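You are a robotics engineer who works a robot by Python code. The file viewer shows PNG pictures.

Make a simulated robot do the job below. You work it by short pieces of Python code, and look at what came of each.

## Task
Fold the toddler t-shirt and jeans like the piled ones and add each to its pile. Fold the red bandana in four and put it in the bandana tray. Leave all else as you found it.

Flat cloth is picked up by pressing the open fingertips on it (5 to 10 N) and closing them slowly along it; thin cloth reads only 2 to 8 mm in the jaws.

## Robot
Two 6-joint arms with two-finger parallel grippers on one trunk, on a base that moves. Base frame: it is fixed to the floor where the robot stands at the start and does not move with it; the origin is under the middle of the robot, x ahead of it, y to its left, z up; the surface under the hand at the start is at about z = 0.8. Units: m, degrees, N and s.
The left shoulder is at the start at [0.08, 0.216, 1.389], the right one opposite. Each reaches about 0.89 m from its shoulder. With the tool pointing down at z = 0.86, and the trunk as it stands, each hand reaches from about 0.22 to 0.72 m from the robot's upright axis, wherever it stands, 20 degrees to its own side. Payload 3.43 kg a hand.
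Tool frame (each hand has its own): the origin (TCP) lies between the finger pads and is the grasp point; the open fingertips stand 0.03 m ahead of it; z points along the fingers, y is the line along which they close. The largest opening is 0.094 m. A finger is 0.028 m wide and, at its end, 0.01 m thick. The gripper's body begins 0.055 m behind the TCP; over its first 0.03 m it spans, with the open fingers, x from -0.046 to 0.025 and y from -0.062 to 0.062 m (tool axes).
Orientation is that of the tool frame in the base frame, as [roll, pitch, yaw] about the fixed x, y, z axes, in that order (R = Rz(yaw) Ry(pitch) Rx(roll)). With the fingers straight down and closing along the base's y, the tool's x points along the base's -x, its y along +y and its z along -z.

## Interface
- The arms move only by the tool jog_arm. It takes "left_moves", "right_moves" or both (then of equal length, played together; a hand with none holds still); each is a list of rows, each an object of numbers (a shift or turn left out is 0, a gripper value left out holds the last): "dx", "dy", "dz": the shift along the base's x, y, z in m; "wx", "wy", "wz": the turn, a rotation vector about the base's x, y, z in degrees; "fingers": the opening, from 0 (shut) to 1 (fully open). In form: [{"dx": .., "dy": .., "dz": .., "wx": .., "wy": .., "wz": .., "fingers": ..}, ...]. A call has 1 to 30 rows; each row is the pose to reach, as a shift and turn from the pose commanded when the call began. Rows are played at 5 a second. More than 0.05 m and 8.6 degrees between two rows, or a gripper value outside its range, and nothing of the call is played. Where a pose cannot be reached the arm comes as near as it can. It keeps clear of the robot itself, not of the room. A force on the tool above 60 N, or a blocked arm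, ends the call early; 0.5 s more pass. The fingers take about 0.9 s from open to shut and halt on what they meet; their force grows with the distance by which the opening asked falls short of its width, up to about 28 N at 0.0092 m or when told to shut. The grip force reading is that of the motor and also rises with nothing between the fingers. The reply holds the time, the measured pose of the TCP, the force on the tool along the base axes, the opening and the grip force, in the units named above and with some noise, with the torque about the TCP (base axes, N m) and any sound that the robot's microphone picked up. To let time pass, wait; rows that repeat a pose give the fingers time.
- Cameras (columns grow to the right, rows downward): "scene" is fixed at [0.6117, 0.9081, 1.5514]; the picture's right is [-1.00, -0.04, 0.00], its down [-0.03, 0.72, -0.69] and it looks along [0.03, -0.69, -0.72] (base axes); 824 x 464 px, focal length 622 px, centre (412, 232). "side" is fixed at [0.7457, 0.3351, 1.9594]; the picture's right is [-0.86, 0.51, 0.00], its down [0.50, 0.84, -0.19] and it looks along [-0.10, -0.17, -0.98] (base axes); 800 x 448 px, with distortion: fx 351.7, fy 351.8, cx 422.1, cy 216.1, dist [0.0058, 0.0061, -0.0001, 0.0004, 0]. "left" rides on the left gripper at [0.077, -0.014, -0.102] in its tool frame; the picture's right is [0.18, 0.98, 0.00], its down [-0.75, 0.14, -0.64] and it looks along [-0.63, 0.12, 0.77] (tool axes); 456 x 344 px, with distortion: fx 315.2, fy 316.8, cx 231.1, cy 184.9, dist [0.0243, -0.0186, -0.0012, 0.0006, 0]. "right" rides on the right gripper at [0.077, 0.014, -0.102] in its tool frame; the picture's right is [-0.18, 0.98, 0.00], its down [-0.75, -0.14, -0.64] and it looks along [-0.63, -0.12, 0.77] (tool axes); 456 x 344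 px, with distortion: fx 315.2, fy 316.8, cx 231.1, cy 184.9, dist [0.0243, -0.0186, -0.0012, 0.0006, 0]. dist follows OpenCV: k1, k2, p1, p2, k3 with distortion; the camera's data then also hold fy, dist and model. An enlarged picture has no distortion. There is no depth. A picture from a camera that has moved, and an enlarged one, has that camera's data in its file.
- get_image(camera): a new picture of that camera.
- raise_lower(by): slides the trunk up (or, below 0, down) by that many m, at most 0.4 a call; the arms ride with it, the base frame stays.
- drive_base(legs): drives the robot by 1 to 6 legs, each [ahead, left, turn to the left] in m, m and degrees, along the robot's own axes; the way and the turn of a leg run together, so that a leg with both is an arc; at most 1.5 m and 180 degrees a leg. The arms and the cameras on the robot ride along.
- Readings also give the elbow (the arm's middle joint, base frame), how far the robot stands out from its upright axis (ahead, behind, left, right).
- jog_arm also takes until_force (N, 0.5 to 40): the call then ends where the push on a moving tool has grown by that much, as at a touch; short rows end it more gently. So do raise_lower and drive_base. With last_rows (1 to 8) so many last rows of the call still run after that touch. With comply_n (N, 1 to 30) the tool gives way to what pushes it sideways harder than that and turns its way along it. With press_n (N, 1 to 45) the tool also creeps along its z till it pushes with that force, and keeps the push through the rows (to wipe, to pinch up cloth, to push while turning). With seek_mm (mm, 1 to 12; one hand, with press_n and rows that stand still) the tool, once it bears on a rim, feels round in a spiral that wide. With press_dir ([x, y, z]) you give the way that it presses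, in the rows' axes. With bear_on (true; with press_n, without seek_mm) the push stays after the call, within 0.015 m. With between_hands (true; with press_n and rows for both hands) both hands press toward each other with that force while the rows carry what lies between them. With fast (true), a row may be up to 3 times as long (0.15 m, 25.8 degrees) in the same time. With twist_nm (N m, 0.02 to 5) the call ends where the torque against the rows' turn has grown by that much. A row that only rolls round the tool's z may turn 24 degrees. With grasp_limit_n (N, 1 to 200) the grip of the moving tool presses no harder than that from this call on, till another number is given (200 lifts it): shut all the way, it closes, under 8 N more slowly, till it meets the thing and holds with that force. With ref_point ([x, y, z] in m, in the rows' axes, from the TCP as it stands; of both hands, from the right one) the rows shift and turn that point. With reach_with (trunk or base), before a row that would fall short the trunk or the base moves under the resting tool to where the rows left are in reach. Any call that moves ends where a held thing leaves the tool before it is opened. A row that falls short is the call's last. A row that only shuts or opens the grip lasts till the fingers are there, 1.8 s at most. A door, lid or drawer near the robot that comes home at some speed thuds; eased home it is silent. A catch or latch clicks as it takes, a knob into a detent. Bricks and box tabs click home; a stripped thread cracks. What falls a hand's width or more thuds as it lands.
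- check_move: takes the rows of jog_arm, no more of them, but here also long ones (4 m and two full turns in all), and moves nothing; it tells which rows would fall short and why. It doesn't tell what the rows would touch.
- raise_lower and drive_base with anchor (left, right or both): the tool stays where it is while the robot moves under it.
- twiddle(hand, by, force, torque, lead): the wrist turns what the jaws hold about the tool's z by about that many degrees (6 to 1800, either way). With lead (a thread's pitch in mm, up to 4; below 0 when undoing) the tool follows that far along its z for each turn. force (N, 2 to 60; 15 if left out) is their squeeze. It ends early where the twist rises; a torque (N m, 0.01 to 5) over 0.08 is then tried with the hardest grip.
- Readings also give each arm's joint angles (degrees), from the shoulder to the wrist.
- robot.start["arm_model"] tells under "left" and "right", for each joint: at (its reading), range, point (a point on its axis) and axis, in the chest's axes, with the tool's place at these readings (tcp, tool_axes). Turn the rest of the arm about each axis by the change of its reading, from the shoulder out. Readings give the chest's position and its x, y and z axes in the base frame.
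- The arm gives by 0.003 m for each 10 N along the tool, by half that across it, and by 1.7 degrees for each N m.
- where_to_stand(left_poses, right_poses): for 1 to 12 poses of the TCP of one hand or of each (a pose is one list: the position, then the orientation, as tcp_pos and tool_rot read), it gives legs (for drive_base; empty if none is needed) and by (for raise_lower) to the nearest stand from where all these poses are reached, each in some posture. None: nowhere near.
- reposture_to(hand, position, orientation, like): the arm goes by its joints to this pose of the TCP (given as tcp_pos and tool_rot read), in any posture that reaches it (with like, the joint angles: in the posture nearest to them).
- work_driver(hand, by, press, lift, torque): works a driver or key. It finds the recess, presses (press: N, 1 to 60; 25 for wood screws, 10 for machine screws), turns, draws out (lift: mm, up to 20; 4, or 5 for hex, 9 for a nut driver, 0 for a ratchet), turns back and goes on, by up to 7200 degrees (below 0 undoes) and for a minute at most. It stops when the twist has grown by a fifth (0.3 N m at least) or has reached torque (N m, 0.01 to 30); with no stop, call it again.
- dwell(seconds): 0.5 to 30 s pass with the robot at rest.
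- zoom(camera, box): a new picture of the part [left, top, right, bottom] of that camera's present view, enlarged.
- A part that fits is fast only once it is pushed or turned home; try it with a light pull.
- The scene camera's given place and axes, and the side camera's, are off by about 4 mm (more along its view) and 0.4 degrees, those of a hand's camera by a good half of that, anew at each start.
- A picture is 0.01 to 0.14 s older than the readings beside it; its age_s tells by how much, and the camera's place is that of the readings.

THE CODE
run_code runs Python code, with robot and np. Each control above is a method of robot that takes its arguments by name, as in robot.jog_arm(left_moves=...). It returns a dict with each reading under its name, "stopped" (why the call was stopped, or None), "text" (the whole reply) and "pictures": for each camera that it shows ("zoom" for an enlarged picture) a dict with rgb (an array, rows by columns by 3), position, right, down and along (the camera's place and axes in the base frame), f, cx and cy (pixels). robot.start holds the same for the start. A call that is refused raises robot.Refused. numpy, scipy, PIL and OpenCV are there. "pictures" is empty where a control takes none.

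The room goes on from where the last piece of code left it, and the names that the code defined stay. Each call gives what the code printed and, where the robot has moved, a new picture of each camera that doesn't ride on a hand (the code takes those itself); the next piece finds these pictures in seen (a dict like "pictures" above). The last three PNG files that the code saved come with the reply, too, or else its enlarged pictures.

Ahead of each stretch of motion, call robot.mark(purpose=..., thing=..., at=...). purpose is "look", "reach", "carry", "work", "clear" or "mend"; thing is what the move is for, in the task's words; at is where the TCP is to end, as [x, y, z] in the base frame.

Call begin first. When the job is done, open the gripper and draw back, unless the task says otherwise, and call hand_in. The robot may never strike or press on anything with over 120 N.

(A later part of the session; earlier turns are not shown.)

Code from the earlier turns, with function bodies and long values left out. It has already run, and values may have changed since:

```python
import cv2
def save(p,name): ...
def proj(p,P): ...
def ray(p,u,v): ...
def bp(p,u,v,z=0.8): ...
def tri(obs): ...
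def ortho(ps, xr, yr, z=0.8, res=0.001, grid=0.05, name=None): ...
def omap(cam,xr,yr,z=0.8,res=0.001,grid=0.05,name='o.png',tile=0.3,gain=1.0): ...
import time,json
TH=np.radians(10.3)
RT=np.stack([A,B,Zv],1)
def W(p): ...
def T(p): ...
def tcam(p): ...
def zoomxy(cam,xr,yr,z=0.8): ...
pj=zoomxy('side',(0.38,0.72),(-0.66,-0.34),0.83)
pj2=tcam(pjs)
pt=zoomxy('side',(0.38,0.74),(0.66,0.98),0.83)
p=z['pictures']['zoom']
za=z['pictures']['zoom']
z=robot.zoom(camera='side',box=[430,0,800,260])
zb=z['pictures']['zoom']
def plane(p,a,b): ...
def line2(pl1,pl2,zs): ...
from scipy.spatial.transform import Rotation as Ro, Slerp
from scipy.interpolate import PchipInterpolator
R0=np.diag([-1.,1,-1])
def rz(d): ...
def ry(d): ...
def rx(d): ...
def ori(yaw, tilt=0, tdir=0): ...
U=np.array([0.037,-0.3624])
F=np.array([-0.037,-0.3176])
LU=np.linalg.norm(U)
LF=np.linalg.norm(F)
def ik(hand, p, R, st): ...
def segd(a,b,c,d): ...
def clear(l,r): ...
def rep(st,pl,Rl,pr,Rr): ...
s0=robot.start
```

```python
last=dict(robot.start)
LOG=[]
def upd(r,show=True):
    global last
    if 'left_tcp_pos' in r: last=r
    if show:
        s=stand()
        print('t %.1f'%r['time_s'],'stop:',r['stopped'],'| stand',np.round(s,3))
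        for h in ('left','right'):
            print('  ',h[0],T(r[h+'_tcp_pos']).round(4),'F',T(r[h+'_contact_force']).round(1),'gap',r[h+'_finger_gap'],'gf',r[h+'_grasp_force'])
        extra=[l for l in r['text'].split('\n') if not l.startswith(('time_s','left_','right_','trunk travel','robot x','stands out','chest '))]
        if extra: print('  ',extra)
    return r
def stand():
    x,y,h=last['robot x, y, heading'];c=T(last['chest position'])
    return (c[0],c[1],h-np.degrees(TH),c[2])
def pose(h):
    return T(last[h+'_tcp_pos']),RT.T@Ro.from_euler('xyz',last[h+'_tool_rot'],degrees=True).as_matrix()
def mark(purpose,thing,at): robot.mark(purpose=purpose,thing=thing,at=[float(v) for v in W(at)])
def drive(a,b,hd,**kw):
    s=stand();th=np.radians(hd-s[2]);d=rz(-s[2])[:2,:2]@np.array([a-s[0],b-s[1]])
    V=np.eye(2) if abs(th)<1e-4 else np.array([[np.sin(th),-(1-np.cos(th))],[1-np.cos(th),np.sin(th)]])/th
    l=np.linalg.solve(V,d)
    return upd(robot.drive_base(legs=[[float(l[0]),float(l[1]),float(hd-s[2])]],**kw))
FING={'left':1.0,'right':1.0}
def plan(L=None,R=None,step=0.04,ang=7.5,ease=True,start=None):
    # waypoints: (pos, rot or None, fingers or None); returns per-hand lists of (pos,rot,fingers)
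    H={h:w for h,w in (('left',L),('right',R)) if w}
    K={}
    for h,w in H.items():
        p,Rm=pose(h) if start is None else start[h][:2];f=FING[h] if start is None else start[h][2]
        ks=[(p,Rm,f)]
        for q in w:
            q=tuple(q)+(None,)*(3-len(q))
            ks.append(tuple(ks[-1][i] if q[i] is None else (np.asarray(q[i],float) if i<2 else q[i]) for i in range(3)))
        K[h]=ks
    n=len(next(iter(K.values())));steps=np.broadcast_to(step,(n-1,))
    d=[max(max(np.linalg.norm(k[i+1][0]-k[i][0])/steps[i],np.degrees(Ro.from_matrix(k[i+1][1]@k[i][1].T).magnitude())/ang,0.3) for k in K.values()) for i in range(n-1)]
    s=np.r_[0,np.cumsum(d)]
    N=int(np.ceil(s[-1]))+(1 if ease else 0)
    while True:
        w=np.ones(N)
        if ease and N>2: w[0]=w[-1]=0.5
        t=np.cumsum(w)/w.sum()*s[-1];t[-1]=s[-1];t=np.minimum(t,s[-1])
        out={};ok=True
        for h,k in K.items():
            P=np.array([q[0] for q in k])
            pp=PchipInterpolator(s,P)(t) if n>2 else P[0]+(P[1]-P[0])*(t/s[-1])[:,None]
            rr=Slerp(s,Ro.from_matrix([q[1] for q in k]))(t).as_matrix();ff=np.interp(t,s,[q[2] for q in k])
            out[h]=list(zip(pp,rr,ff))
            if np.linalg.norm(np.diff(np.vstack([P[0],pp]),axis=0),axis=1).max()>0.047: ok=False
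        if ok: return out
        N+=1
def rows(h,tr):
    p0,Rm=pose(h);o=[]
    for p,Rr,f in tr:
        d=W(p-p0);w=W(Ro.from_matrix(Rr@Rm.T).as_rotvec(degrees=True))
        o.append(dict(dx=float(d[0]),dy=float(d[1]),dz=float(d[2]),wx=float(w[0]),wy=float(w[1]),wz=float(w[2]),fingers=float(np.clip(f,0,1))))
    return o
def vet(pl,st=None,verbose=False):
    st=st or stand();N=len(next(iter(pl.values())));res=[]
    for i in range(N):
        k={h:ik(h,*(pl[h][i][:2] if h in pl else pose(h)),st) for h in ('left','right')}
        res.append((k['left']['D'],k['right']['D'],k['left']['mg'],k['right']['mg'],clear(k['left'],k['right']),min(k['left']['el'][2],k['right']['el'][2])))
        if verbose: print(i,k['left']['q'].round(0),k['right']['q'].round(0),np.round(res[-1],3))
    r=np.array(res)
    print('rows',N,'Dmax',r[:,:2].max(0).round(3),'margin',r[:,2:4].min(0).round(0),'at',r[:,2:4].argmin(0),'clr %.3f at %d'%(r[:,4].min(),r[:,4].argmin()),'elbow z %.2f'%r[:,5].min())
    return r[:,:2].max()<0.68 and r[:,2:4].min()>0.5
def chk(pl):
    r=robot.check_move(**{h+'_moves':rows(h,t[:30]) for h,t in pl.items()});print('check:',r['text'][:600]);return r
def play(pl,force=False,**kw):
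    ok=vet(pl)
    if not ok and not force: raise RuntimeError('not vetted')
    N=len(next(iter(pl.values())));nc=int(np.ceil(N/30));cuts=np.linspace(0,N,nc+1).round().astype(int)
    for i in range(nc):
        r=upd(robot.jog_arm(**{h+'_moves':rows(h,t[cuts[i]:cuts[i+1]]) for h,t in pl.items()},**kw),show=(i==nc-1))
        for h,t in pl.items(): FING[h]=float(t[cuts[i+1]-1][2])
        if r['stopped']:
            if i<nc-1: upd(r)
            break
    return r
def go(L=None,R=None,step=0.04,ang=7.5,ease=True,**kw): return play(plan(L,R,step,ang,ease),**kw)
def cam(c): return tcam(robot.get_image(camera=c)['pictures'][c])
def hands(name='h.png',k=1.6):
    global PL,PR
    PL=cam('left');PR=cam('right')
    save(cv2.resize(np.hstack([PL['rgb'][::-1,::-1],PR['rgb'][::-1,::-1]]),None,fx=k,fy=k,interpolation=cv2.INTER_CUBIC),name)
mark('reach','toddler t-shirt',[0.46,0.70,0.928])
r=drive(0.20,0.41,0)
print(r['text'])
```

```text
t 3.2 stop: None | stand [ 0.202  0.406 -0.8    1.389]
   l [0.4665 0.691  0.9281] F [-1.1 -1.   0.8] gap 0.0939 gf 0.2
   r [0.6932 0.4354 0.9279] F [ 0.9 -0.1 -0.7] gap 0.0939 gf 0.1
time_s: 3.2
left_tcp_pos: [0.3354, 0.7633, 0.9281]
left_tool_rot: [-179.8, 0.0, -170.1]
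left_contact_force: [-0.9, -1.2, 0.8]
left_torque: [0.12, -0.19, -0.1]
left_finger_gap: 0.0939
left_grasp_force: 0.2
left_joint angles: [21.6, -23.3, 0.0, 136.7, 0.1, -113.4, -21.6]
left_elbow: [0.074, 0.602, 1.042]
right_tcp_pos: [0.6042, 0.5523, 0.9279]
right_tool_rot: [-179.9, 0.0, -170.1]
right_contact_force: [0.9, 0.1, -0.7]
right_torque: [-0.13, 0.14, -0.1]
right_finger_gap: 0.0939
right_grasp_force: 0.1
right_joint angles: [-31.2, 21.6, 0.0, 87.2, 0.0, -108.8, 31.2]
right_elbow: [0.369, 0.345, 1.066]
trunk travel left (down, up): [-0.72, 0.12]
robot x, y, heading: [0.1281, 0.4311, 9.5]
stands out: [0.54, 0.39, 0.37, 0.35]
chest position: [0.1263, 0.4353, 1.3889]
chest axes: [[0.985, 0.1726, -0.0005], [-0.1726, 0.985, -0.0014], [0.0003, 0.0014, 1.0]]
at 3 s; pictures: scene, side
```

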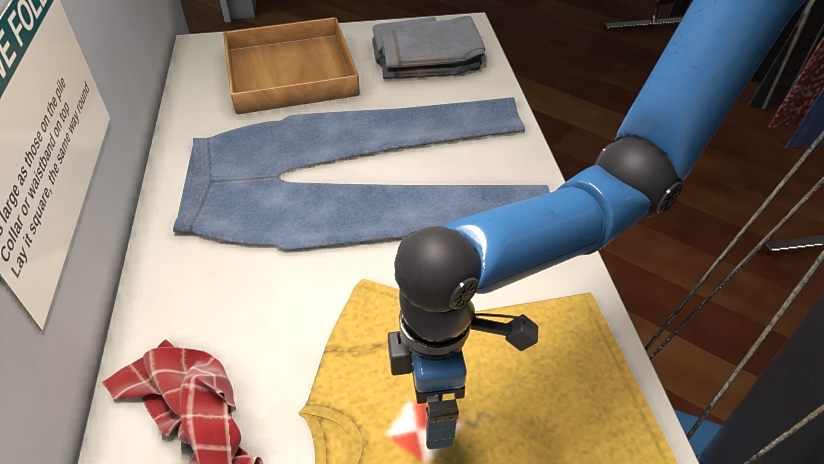

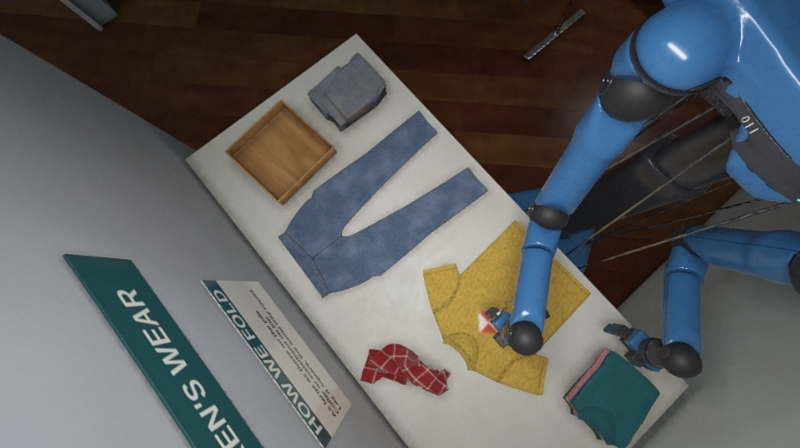

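```python
hands('h.png',1.7)
z=robot.zoom(camera='left',box=[0,0,456,344]); print(z['text']); ZL=tcam(z['pictures']['zoom']); print(ZL['rgb'].shape, ZL['f'])
ortho(PR,(0.62,1.15),(0.15,0.65),z=0.797,res=0.0008,name='a.png')
save(cv2.resize(PL['rgb'],None,fx=2,fy=2,interpolation=cv2.INTER_CUBIC),'b.png')
```

```text
1.01 times; it has an f, cx and cy of its own
(347, 456, 3) 317.3
at 3 s; pictures: h.png, a.png, b.png
```

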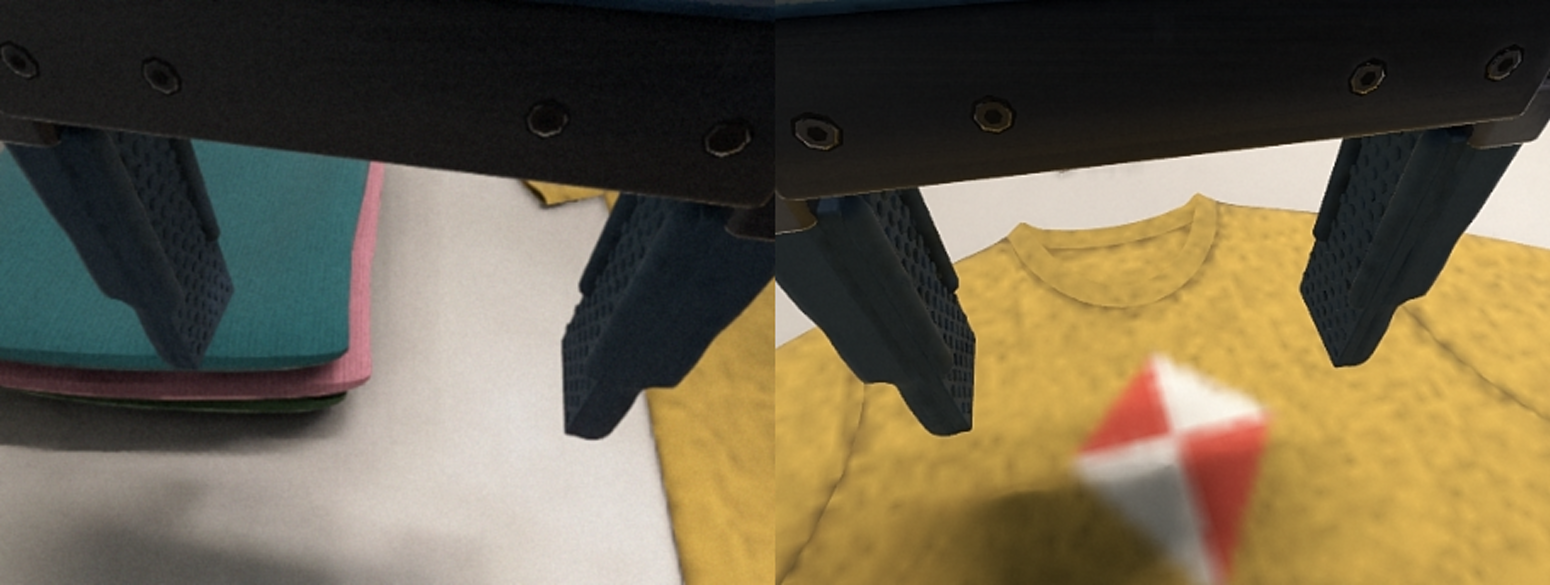

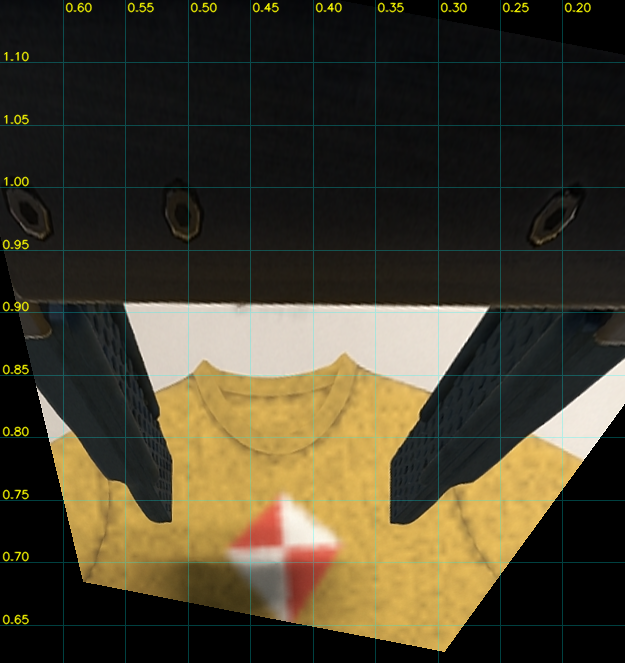

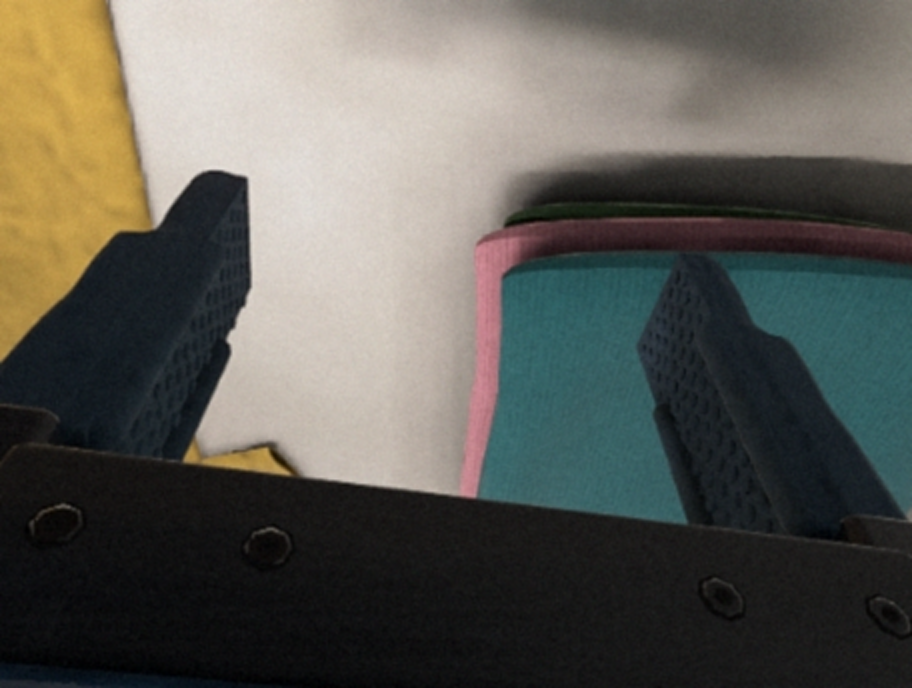

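```python
print('teal near right',tri([(PL,503/2,272/2),(pt,371,131)]))
print('pink near right',tri([(PL,477/2,243/2),(pt,352,122)]))
print('sleeve corner',tri([(PL,271/2,446/2),(pt,166,156)]))
for z_ in (0.85,):
    for n,uv in dict(nr=(371,131),nl=(527,267),fr=(248,305),neckr=(263,350),neckl=(355,435),fl=(420,445)).items(): print(n,bp(pt,*uv,z_).round(3))
# shoulder grips
def nrm(d): return np.array([np.cos(np.radians(d)),np.sin(np.radians(d)),0])
eL=np.array([0.810,0.568,0]);eR=np.array([0.826,0.283,0])
gL=eL-0.033*nrm(29);gR=eR-0.033*nrm(-24)
print(gL,gR)
pl=plan([([0.62,0.62,0.92],ori(-35),0.7),(gL+[0,0,0.875],ori(-61),0.5),(gL+[0,0,0.845],None,0.5)],
        [([0.75,0.36,0.91],ori(35),0.7),(gR+[0,0,0.875],ori(66),0.5),(gR+[0,0,0.845],None,0.5)])
chk(pl)
mark('reach','toddler t-shirt',gL+[0,0,0.83])
play(pl)
hands()
```

```text
teal near right (array([0.49424669, 0.70816416, 0.8522724 ]), [np.float64(0.0009295817216542131), np.float64(0.0009295817216542741)])
pink near right (array([0.49626473, 0.70035253, 0.83200149]), [np.float64(0.0007864634707196715), np.float64(0.0007864634707197553)])
sleeve corner (array([0.6444406 , 0.61960569, 0.80428088]), [np.float64(0.002152352689788719), np.float64(0.002152352689788537)])
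nr [0.493 0.708 0.85 ]
nl [0.473 0.878 0.85 ]
fr [0.683 0.737 0.85 ]
neckr [0.699 0.771 0.85 ]
neckl [0.688 0.871 0.85 ]
fl [0.651 0.913 0.85 ]
[0.78113755 0.55200128 0.        ] [0.795853   0.29642231 0.        ]
check: every row is in reach
rows 13 Dmax [0.605 0.627] margin [-1.  7.] at [3 0] clr 0.153 at 9 elbow z 1.02
Traceback (most recent call last):
  File "code10", line 16, in <module>
    play(pl)
    ~~~~^^^^
  File "code8", line 74, in play
    if not ok and not force: raise RuntimeError('not vetted')
                             ^^^^^^^^^^^^^^^^^^^^^^^^^^^^^^^^
RuntimeError: not vetted
at 3 s; pictures: scene, side
```

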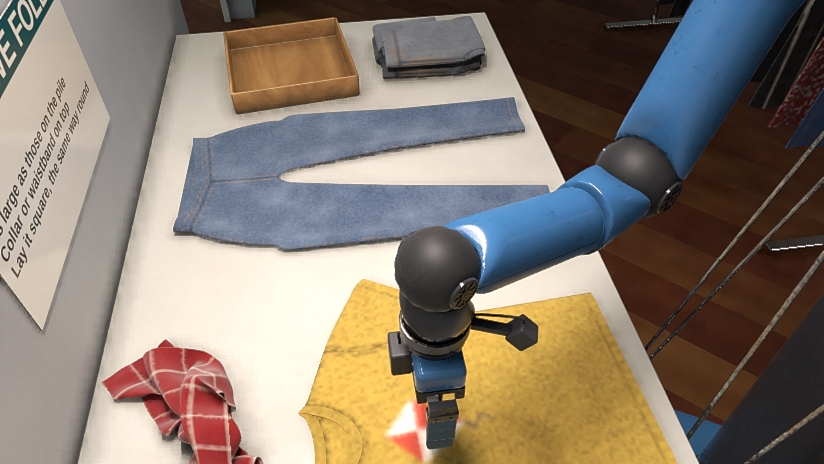

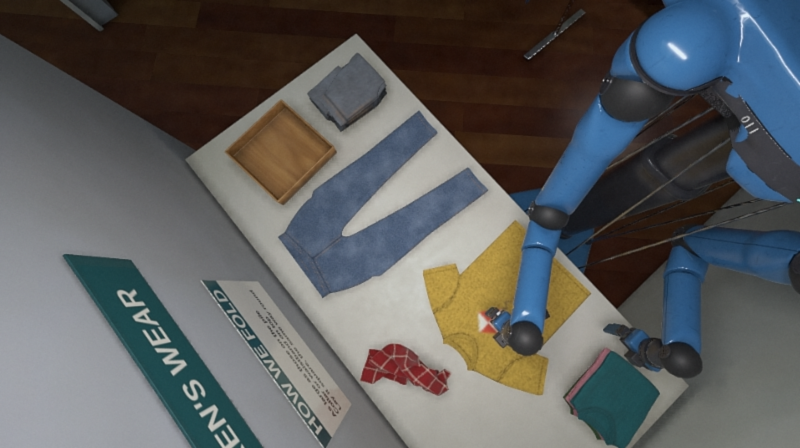

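```python
pl=plan([([0.62,0.62,0.905],ori(-35),0.7),(gL+[0,0,0.868],ori(-61),0.5),(gL+[0,0,0.843],None,0.5)],
        [([0.75,0.36,0.90],ori(35),0.7),(gR+[0,0,0.868],ori(66),0.5),(gR+[0,0,0.843],None,0.5)])
mark('reach','toddler t-shirt',gL+[0,0,0.83])
play(pl,force=True)
hands()
```

```text
rows 12 Dmax [0.606 0.628] margin [1. 7.] at [2 0] clr 0.153 at 8 elbow z 1.02
t 6.1 stop: None | stand [ 0.202  0.404 -0.8    1.389]
   l [0.7814 0.5507 0.8432] F [-0.9 -0.7  0.4] gap 0.0469 gf 0.1
   r [0.7954 0.2949 0.8431] F [2.2 1.  1.6] gap 0.0473 gf 0.2
   ["left joints allow a turn about the tool's z of: [110.0, -220.0]", "right joints allow a turn about the tool's z of: [220.0, -110.0]"]
at 6 s; pictures: scene, side, h.png
```

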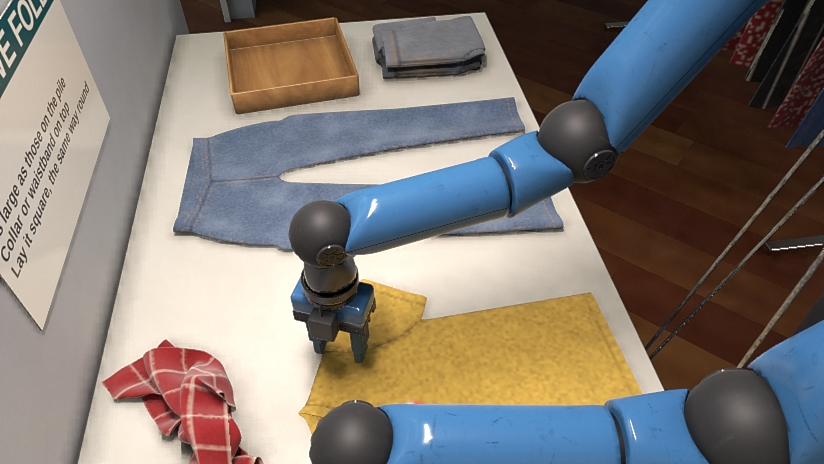

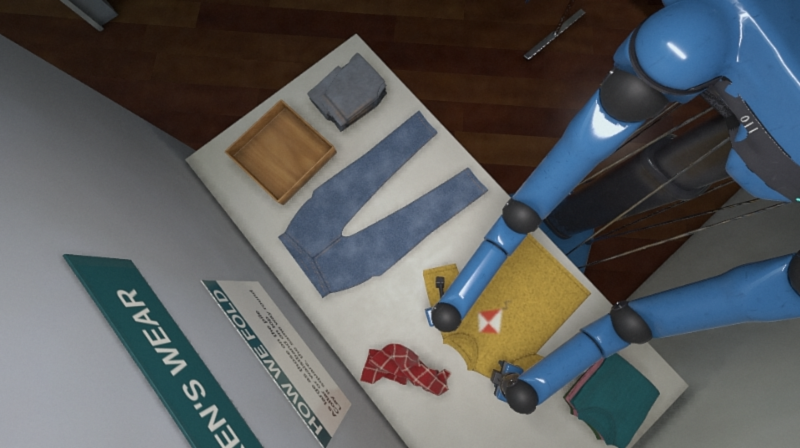

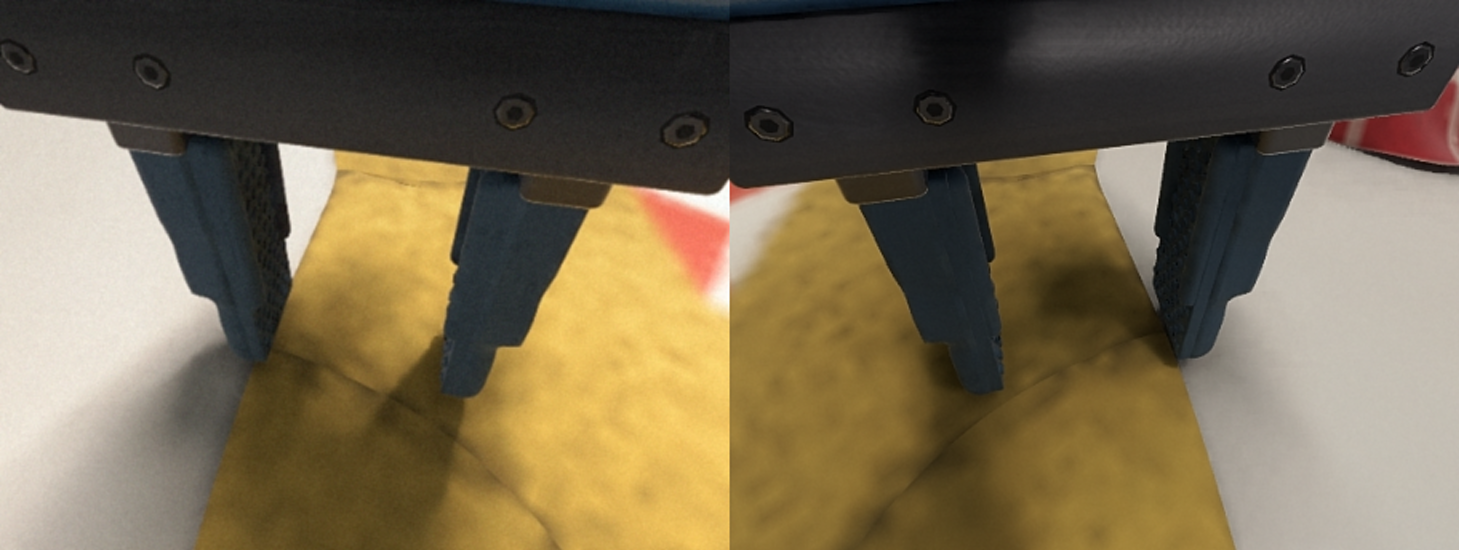

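```python
def pinch(hs=('left','right'),down=0.008,press=7,wait=4,df=0.07,**kw):
    mv={}
    n=int(np.ceil(max(FING[h] for h in hs)/df))
    for h in hs:
        f=FING[h];d=down[h] if isinstance(down,dict) else down
        mv[h+'_moves']=[dict(dz=-d*0.6,fingers=f)]+[dict(dz=-d,fingers=f)]*wait+[dict(dz=-d,fingers=float(v)) for v in np.linspace(f,0,n+1)[1:]]+[dict(dz=-d,fingers=0.0)]
    r=upd(robot.jog_arm(**mv,press_n=press,**kw))
    for h in hs: FING[h]=0.0
    return r
mark('reach','toddler t-shirt',gL+[0,0,0.83])
t0=time.time();pinch();print(time.time()-t0)
hands()
```

```text
t 24.8 stop: None | stand [ 0.199  0.404 -0.8    1.389]
   l [0.7809 0.5499 0.833 ] F [-1.5 -1.4  7.7] gap 0.0038 gf 27.9
   r [0.7952 0.2961 0.8322] F [1.7 0.7 6.8] gap 0.0035 gf 24.6
   ["left joints allow a turn about the tool's z of: [110.0, -220.0]", "right joints allow a turn about the tool's z of: [220.0, -110.0]"]
255.21590089797974
at 25 s; pictures: scene, side, h.png
```

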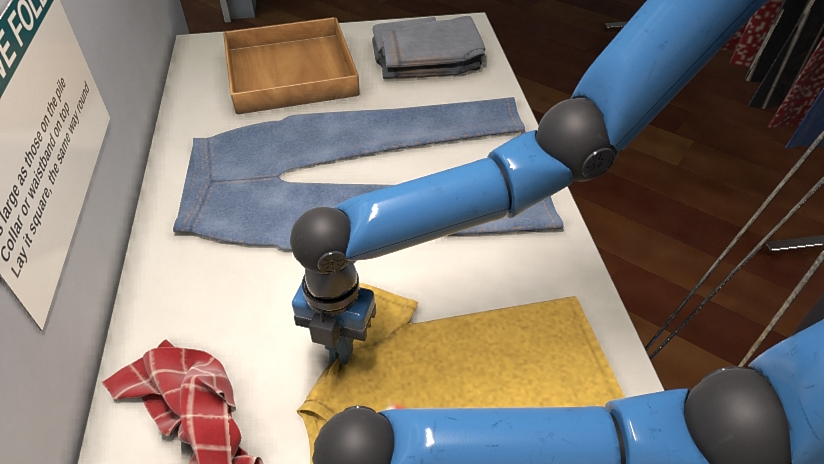

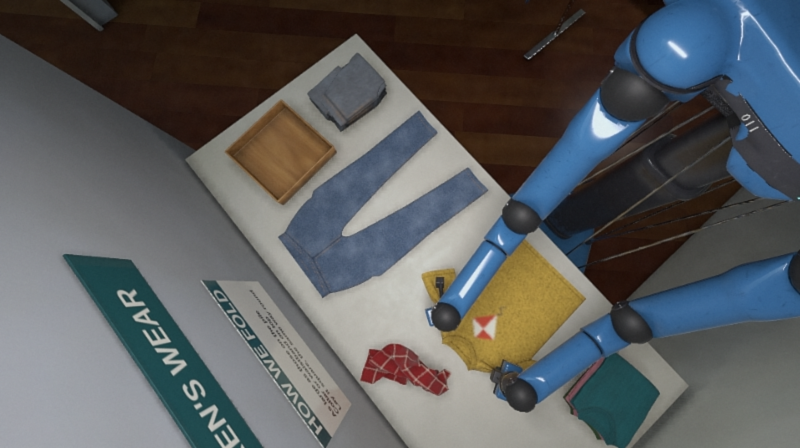

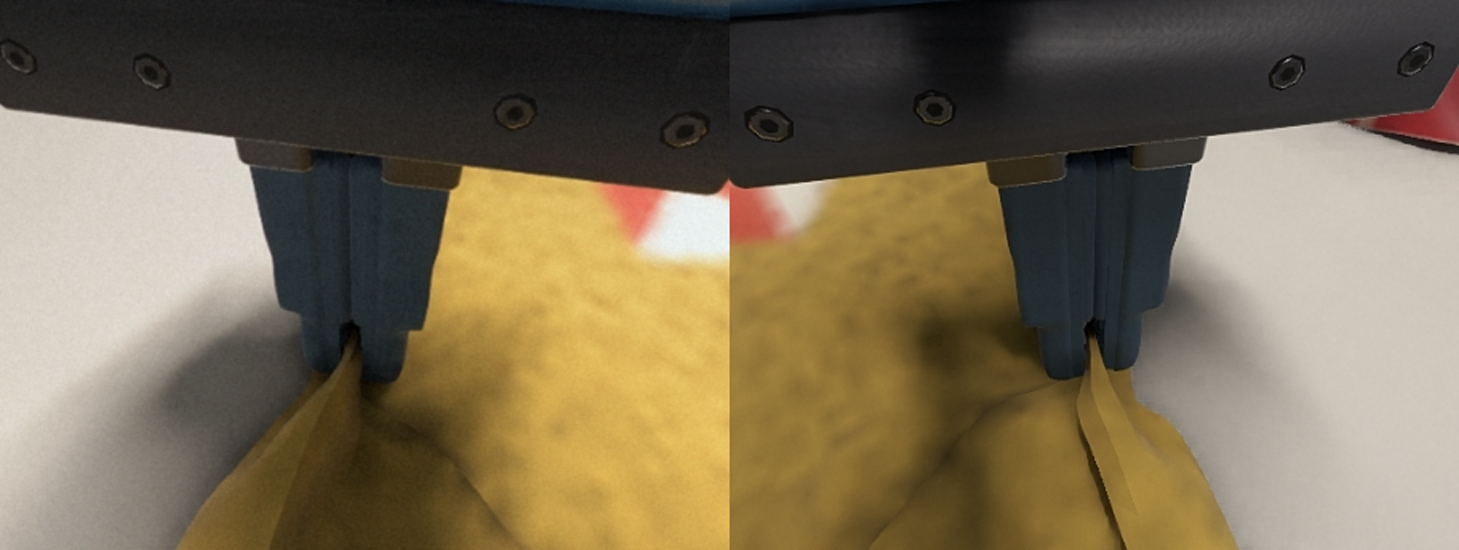

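```python
def tip(p,R,f=None): return (np.asarray(p,float)-0.03*R[:,2],R,f)
cb=0.412;hw=0.126
Lw=[tip([0.785,0.548,0.86],ori(-64,3)),tip([0.81,0.543,1.0],ori(-75,25)),tip([0.845,cb+hw,1.14],ori(-86,42)),tip([0.86,cb+hw,1.20],ori(-90,48))]
Rw=[tip([0.797,0.296,0.86],ori(68,3)),tip([0.817,0.291,1.0],ori(77,25)),tip([0.847,cb-hw,1.14],ori(87,42)),tip([0.86,cb-hw,1.20],ori(90,48))]
pl=plan(Lw,Rw,step=0.03)
chk(pl)
mark('work','toddler t-shirt',Lw[-1][0])
t0=time.time();play(pl);print(time.time()-t0)
hands()
```

```text
check: every row is in reach
rows 15 Dmax [0.603 0.627] margin [12. 13.] at [14 14] clr 0.152 at 4 elbow z 1.06
t 28.2 stop: None | stand [ 0.202  0.404 -0.8    1.389]
   l [0.8377 0.538  1.2168] F [-1.7 -2.1 -1.4] gap 0.0038 gf 28.3
   r [0.8384 0.285  1.2166] F [ 3.9 -0.8 -0.7] gap 0.0034 gf 24.3
   ["left joints allow a turn about the tool's z of: [80.0, -250.0]", "right joints allow a turn about the tool's z of: [250.0, -90.0]"]
46.7632212638855
at 29 s; pictures: scene, side, h.png
```

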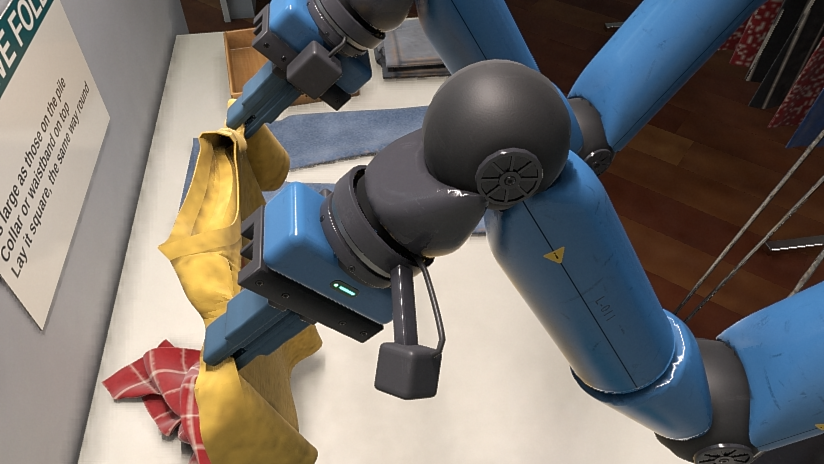

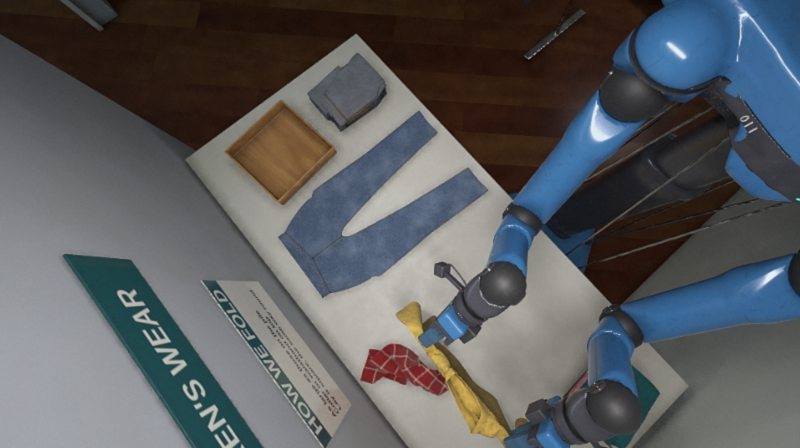

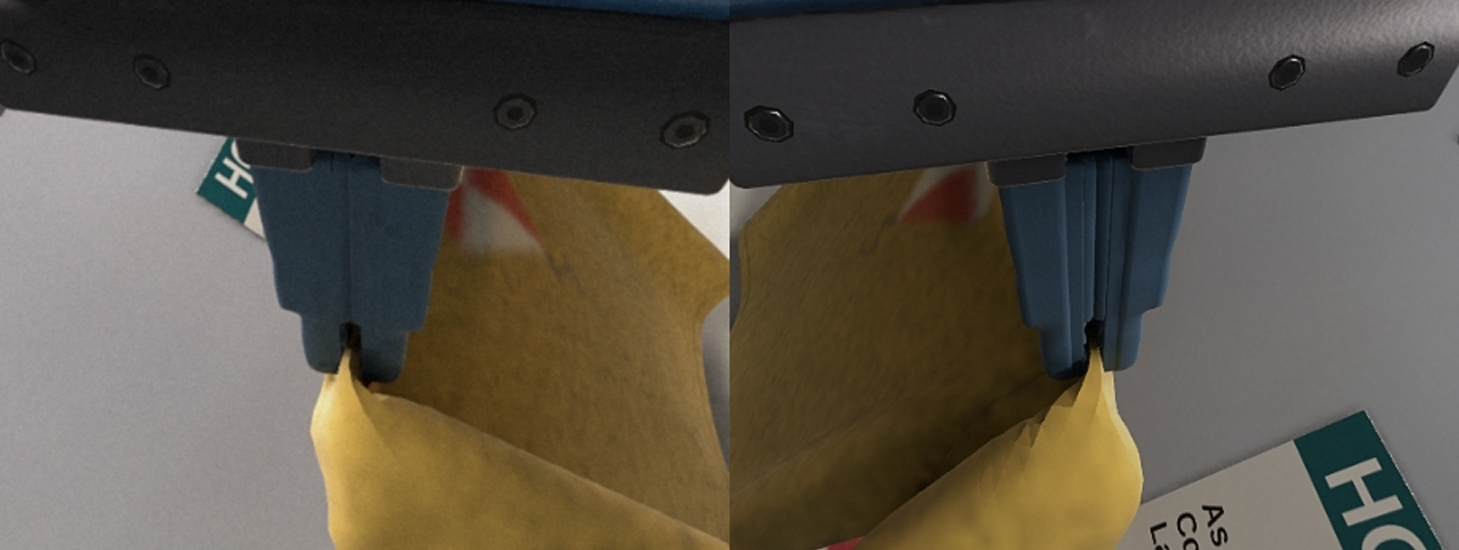

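```python
def zm(c,box,name=None,gain=1):
    p=tcam(robot.zoom(camera=c,box=[int(v) for v in box])['pictures']['zoom'])
    if name: save(np.clip(p['rgb'].astype(float)*gain,0,255).astype(np.uint8),name)
    return p
za=zm('scene',[100,80,400,464],'a.png');zb=zm('side',[360,280,560,448],'b.png',1.4)
```

```text
at 30 s; pictures: a.png, b.png
```

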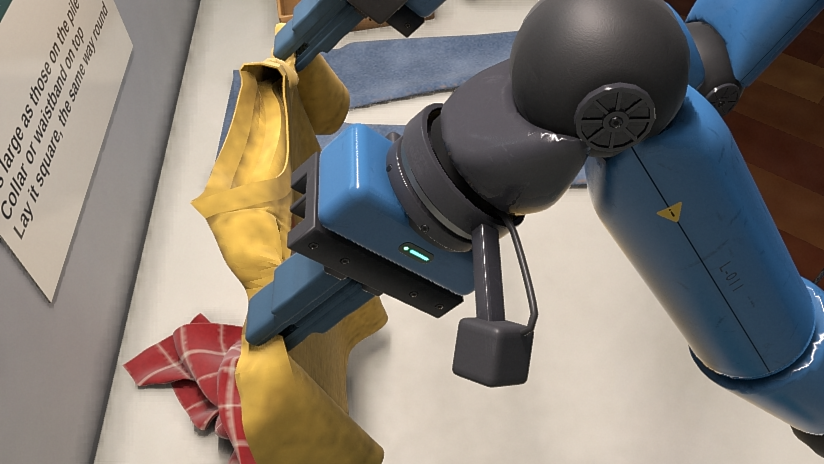

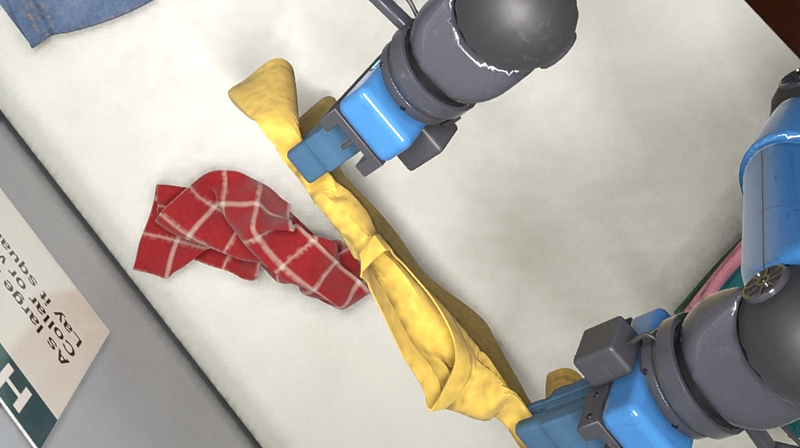

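```python
path=[(0.882,1.196,48,90),(0.85,1.166,48,90),(0.775,1.125,48,92),(0.67,1.04,46,95),(0.565,0.935,42,99),(0.49,0.85,36,103),(0.458,0.822,32,105)]
Lw=[tip([a,cb+hw+0.001,z_],ori(-y,t)) for a,z_,t,y in path]
Rw=[tip([a,cb-hw-0.001,z_],ori(y,t)) for a,z_,t,y in path]
pl=plan(Lw,Rw,step=0.023)
chk(pl)
mark('work','toddler t-shirt',Lw[-1][0])
t0=time.time();play(pl);print(time.time()-t0)
hands()
_=omap('side',(0.3,1.0),(0.05,0.85),z=0.802,res=0.001,name='o.png',tile=0.45,gain=1.3)
```

```text
check: every row is in reach
rows 27 Dmax [0.428 0.438] margin [5. 7.] at [14 14] clr 0.157 at 0 elbow z 1.02
t 36.2 stop: None | stand [ 0.202  0.404 -0.8    1.389]
   l [0.4421 0.5401 0.8472] F [-1.2 -2.7  0.9] gap 0.0036 gf 27.9
   r [0.4414 0.2848 0.8471] F [4.3 1.8 0.2] gap 0.0034 gf 24.2
   ["left joints allow a turn about the tool's z of: [130.0, -210.0]", "right joints allow a turn about the tool's z of: [90.0, -130.0]"]
77.2633957862854
at 36 s; pictures: scene, side, h.png, o.png
```

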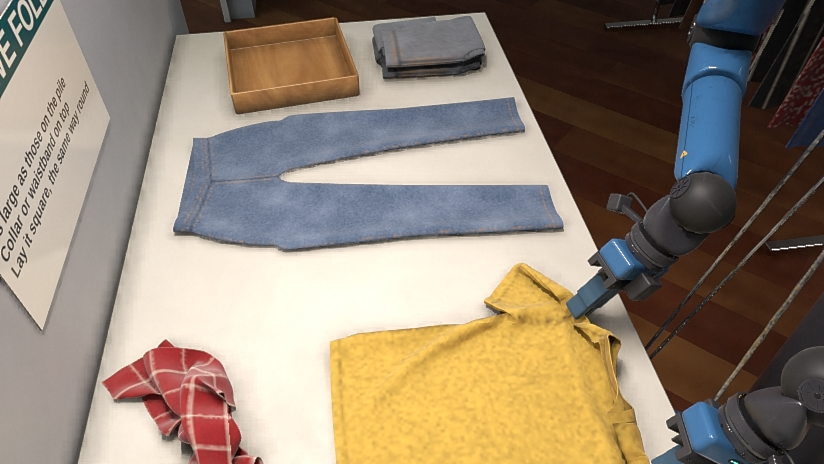

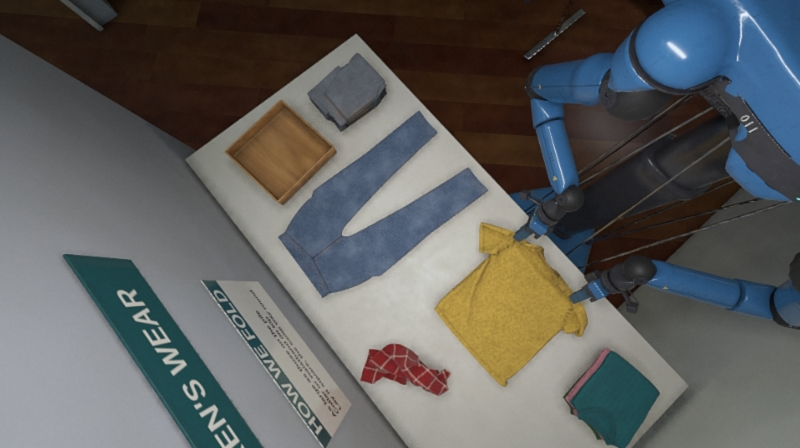

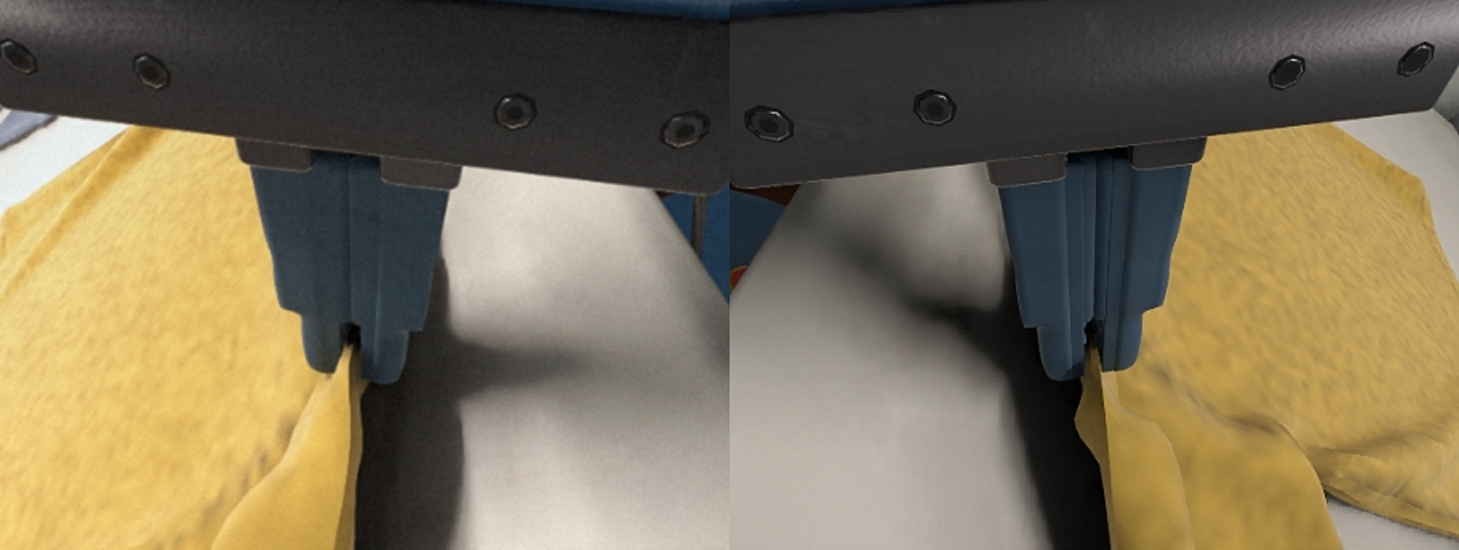

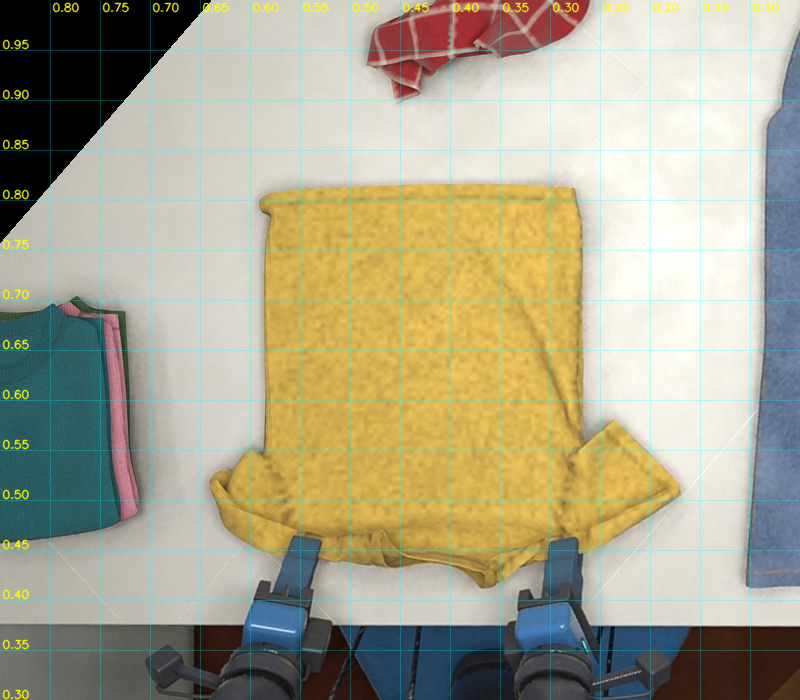

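```python
_=omap('side',(0.38,0.62),(0.38,0.70),z=0.802,res=0.0004,name='a.png',tile=0.17,gain=1.4)
_=omap('side',(0.66,0.86),(0.42,0.66),z=0.802,res=0.0004,name='b.png',tile=0.2,gain=1.4)
za=zm('scene',[470,250,690,464],'c.png')
```

```text
at 36 s; pictures: a.png, b.png, c.png
```

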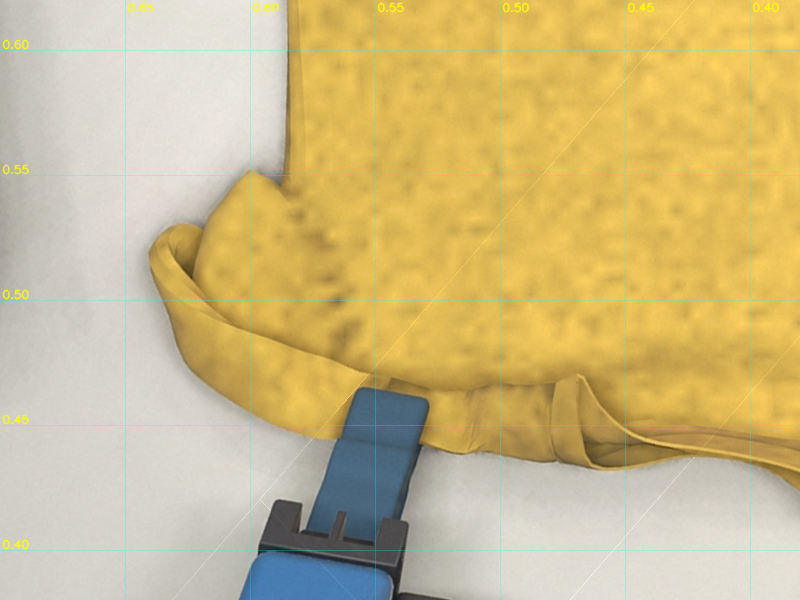

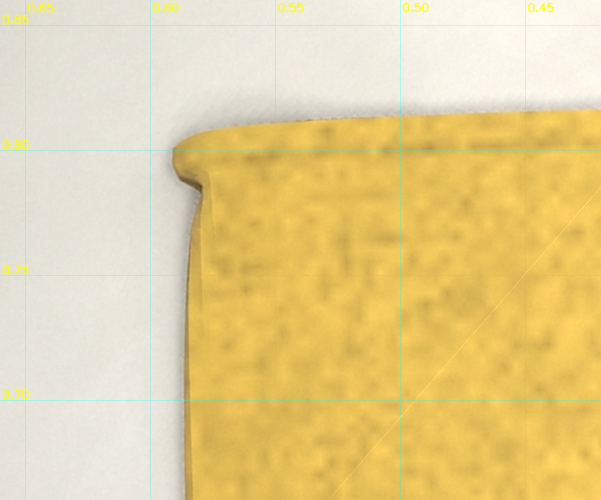

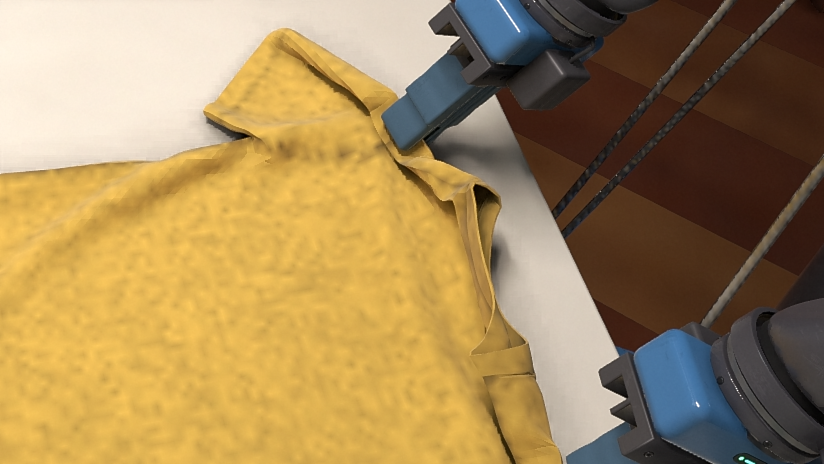

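```python
pL,RL=pose('left');pR,RR=pose('right')
def rel(h,f):
    p,Rm=pose(h);return [(p+[0,0,0.001],Rm,f*0.5),(p+[0,0,0.002],Rm,f),(p+[-0.001,0,0.003],Rm,f)]
pl0={'left':rel('left',0.3),'right':rel('right',0.3)}
st0={h:pl0[h][-1] for h in pl0}
pl=plan([(pL+[-0.025,0.004,0.02],ori(-100,30),0.35),([0.43,0.575,0.92],ori(-65,20),0.45)],
        [(pR+[-0.025,-0.004,0.02],ori(100,30),0.35),([0.43,0.25,0.92],ori(65,20),0.45)],step=0.025,start=st0)
pl={h:pl0[h]+pl[h] for h in pl}
mark('clear','toddler t-shirt',[0.43,0.575,0.92])
play(pl)
hands()
_=omap('side',(0.33,0.9),(0.12,0.72),z=0.802,res=0.0007,name='o.png',tile=0.3,gain=1.3)
```

```text
rows 11 Dmax [0.379 0.384] margin [4. 5.] at [10 10] clr 0.159 at 0 elbow z 1.09
t 37.8 stop: None | stand [ 0.201  0.404 -0.8    1.389]
   l [0.4295 0.5416 0.8567] F [-0.5 -1.3 -0.9] gap 0.03 gf 0.1
   r [0.4412 0.2848 0.8495] F [ 2.9 -0.4 -1.3] gap 0.0294 gf 0.1
   ["right hand out of reach, approached as far as the arm can: row 4 (row 4: the arm would meet the robot's body; short by 0.014 m and 2.0 degrees)", "left joints allow a turn about the tool's z of: [130.0, -90.0]", "right joints allow a turn about the tool's z of: [90.0, 0.0]"]
at 38 s; pictures: scene, side, h.png, o.png
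```

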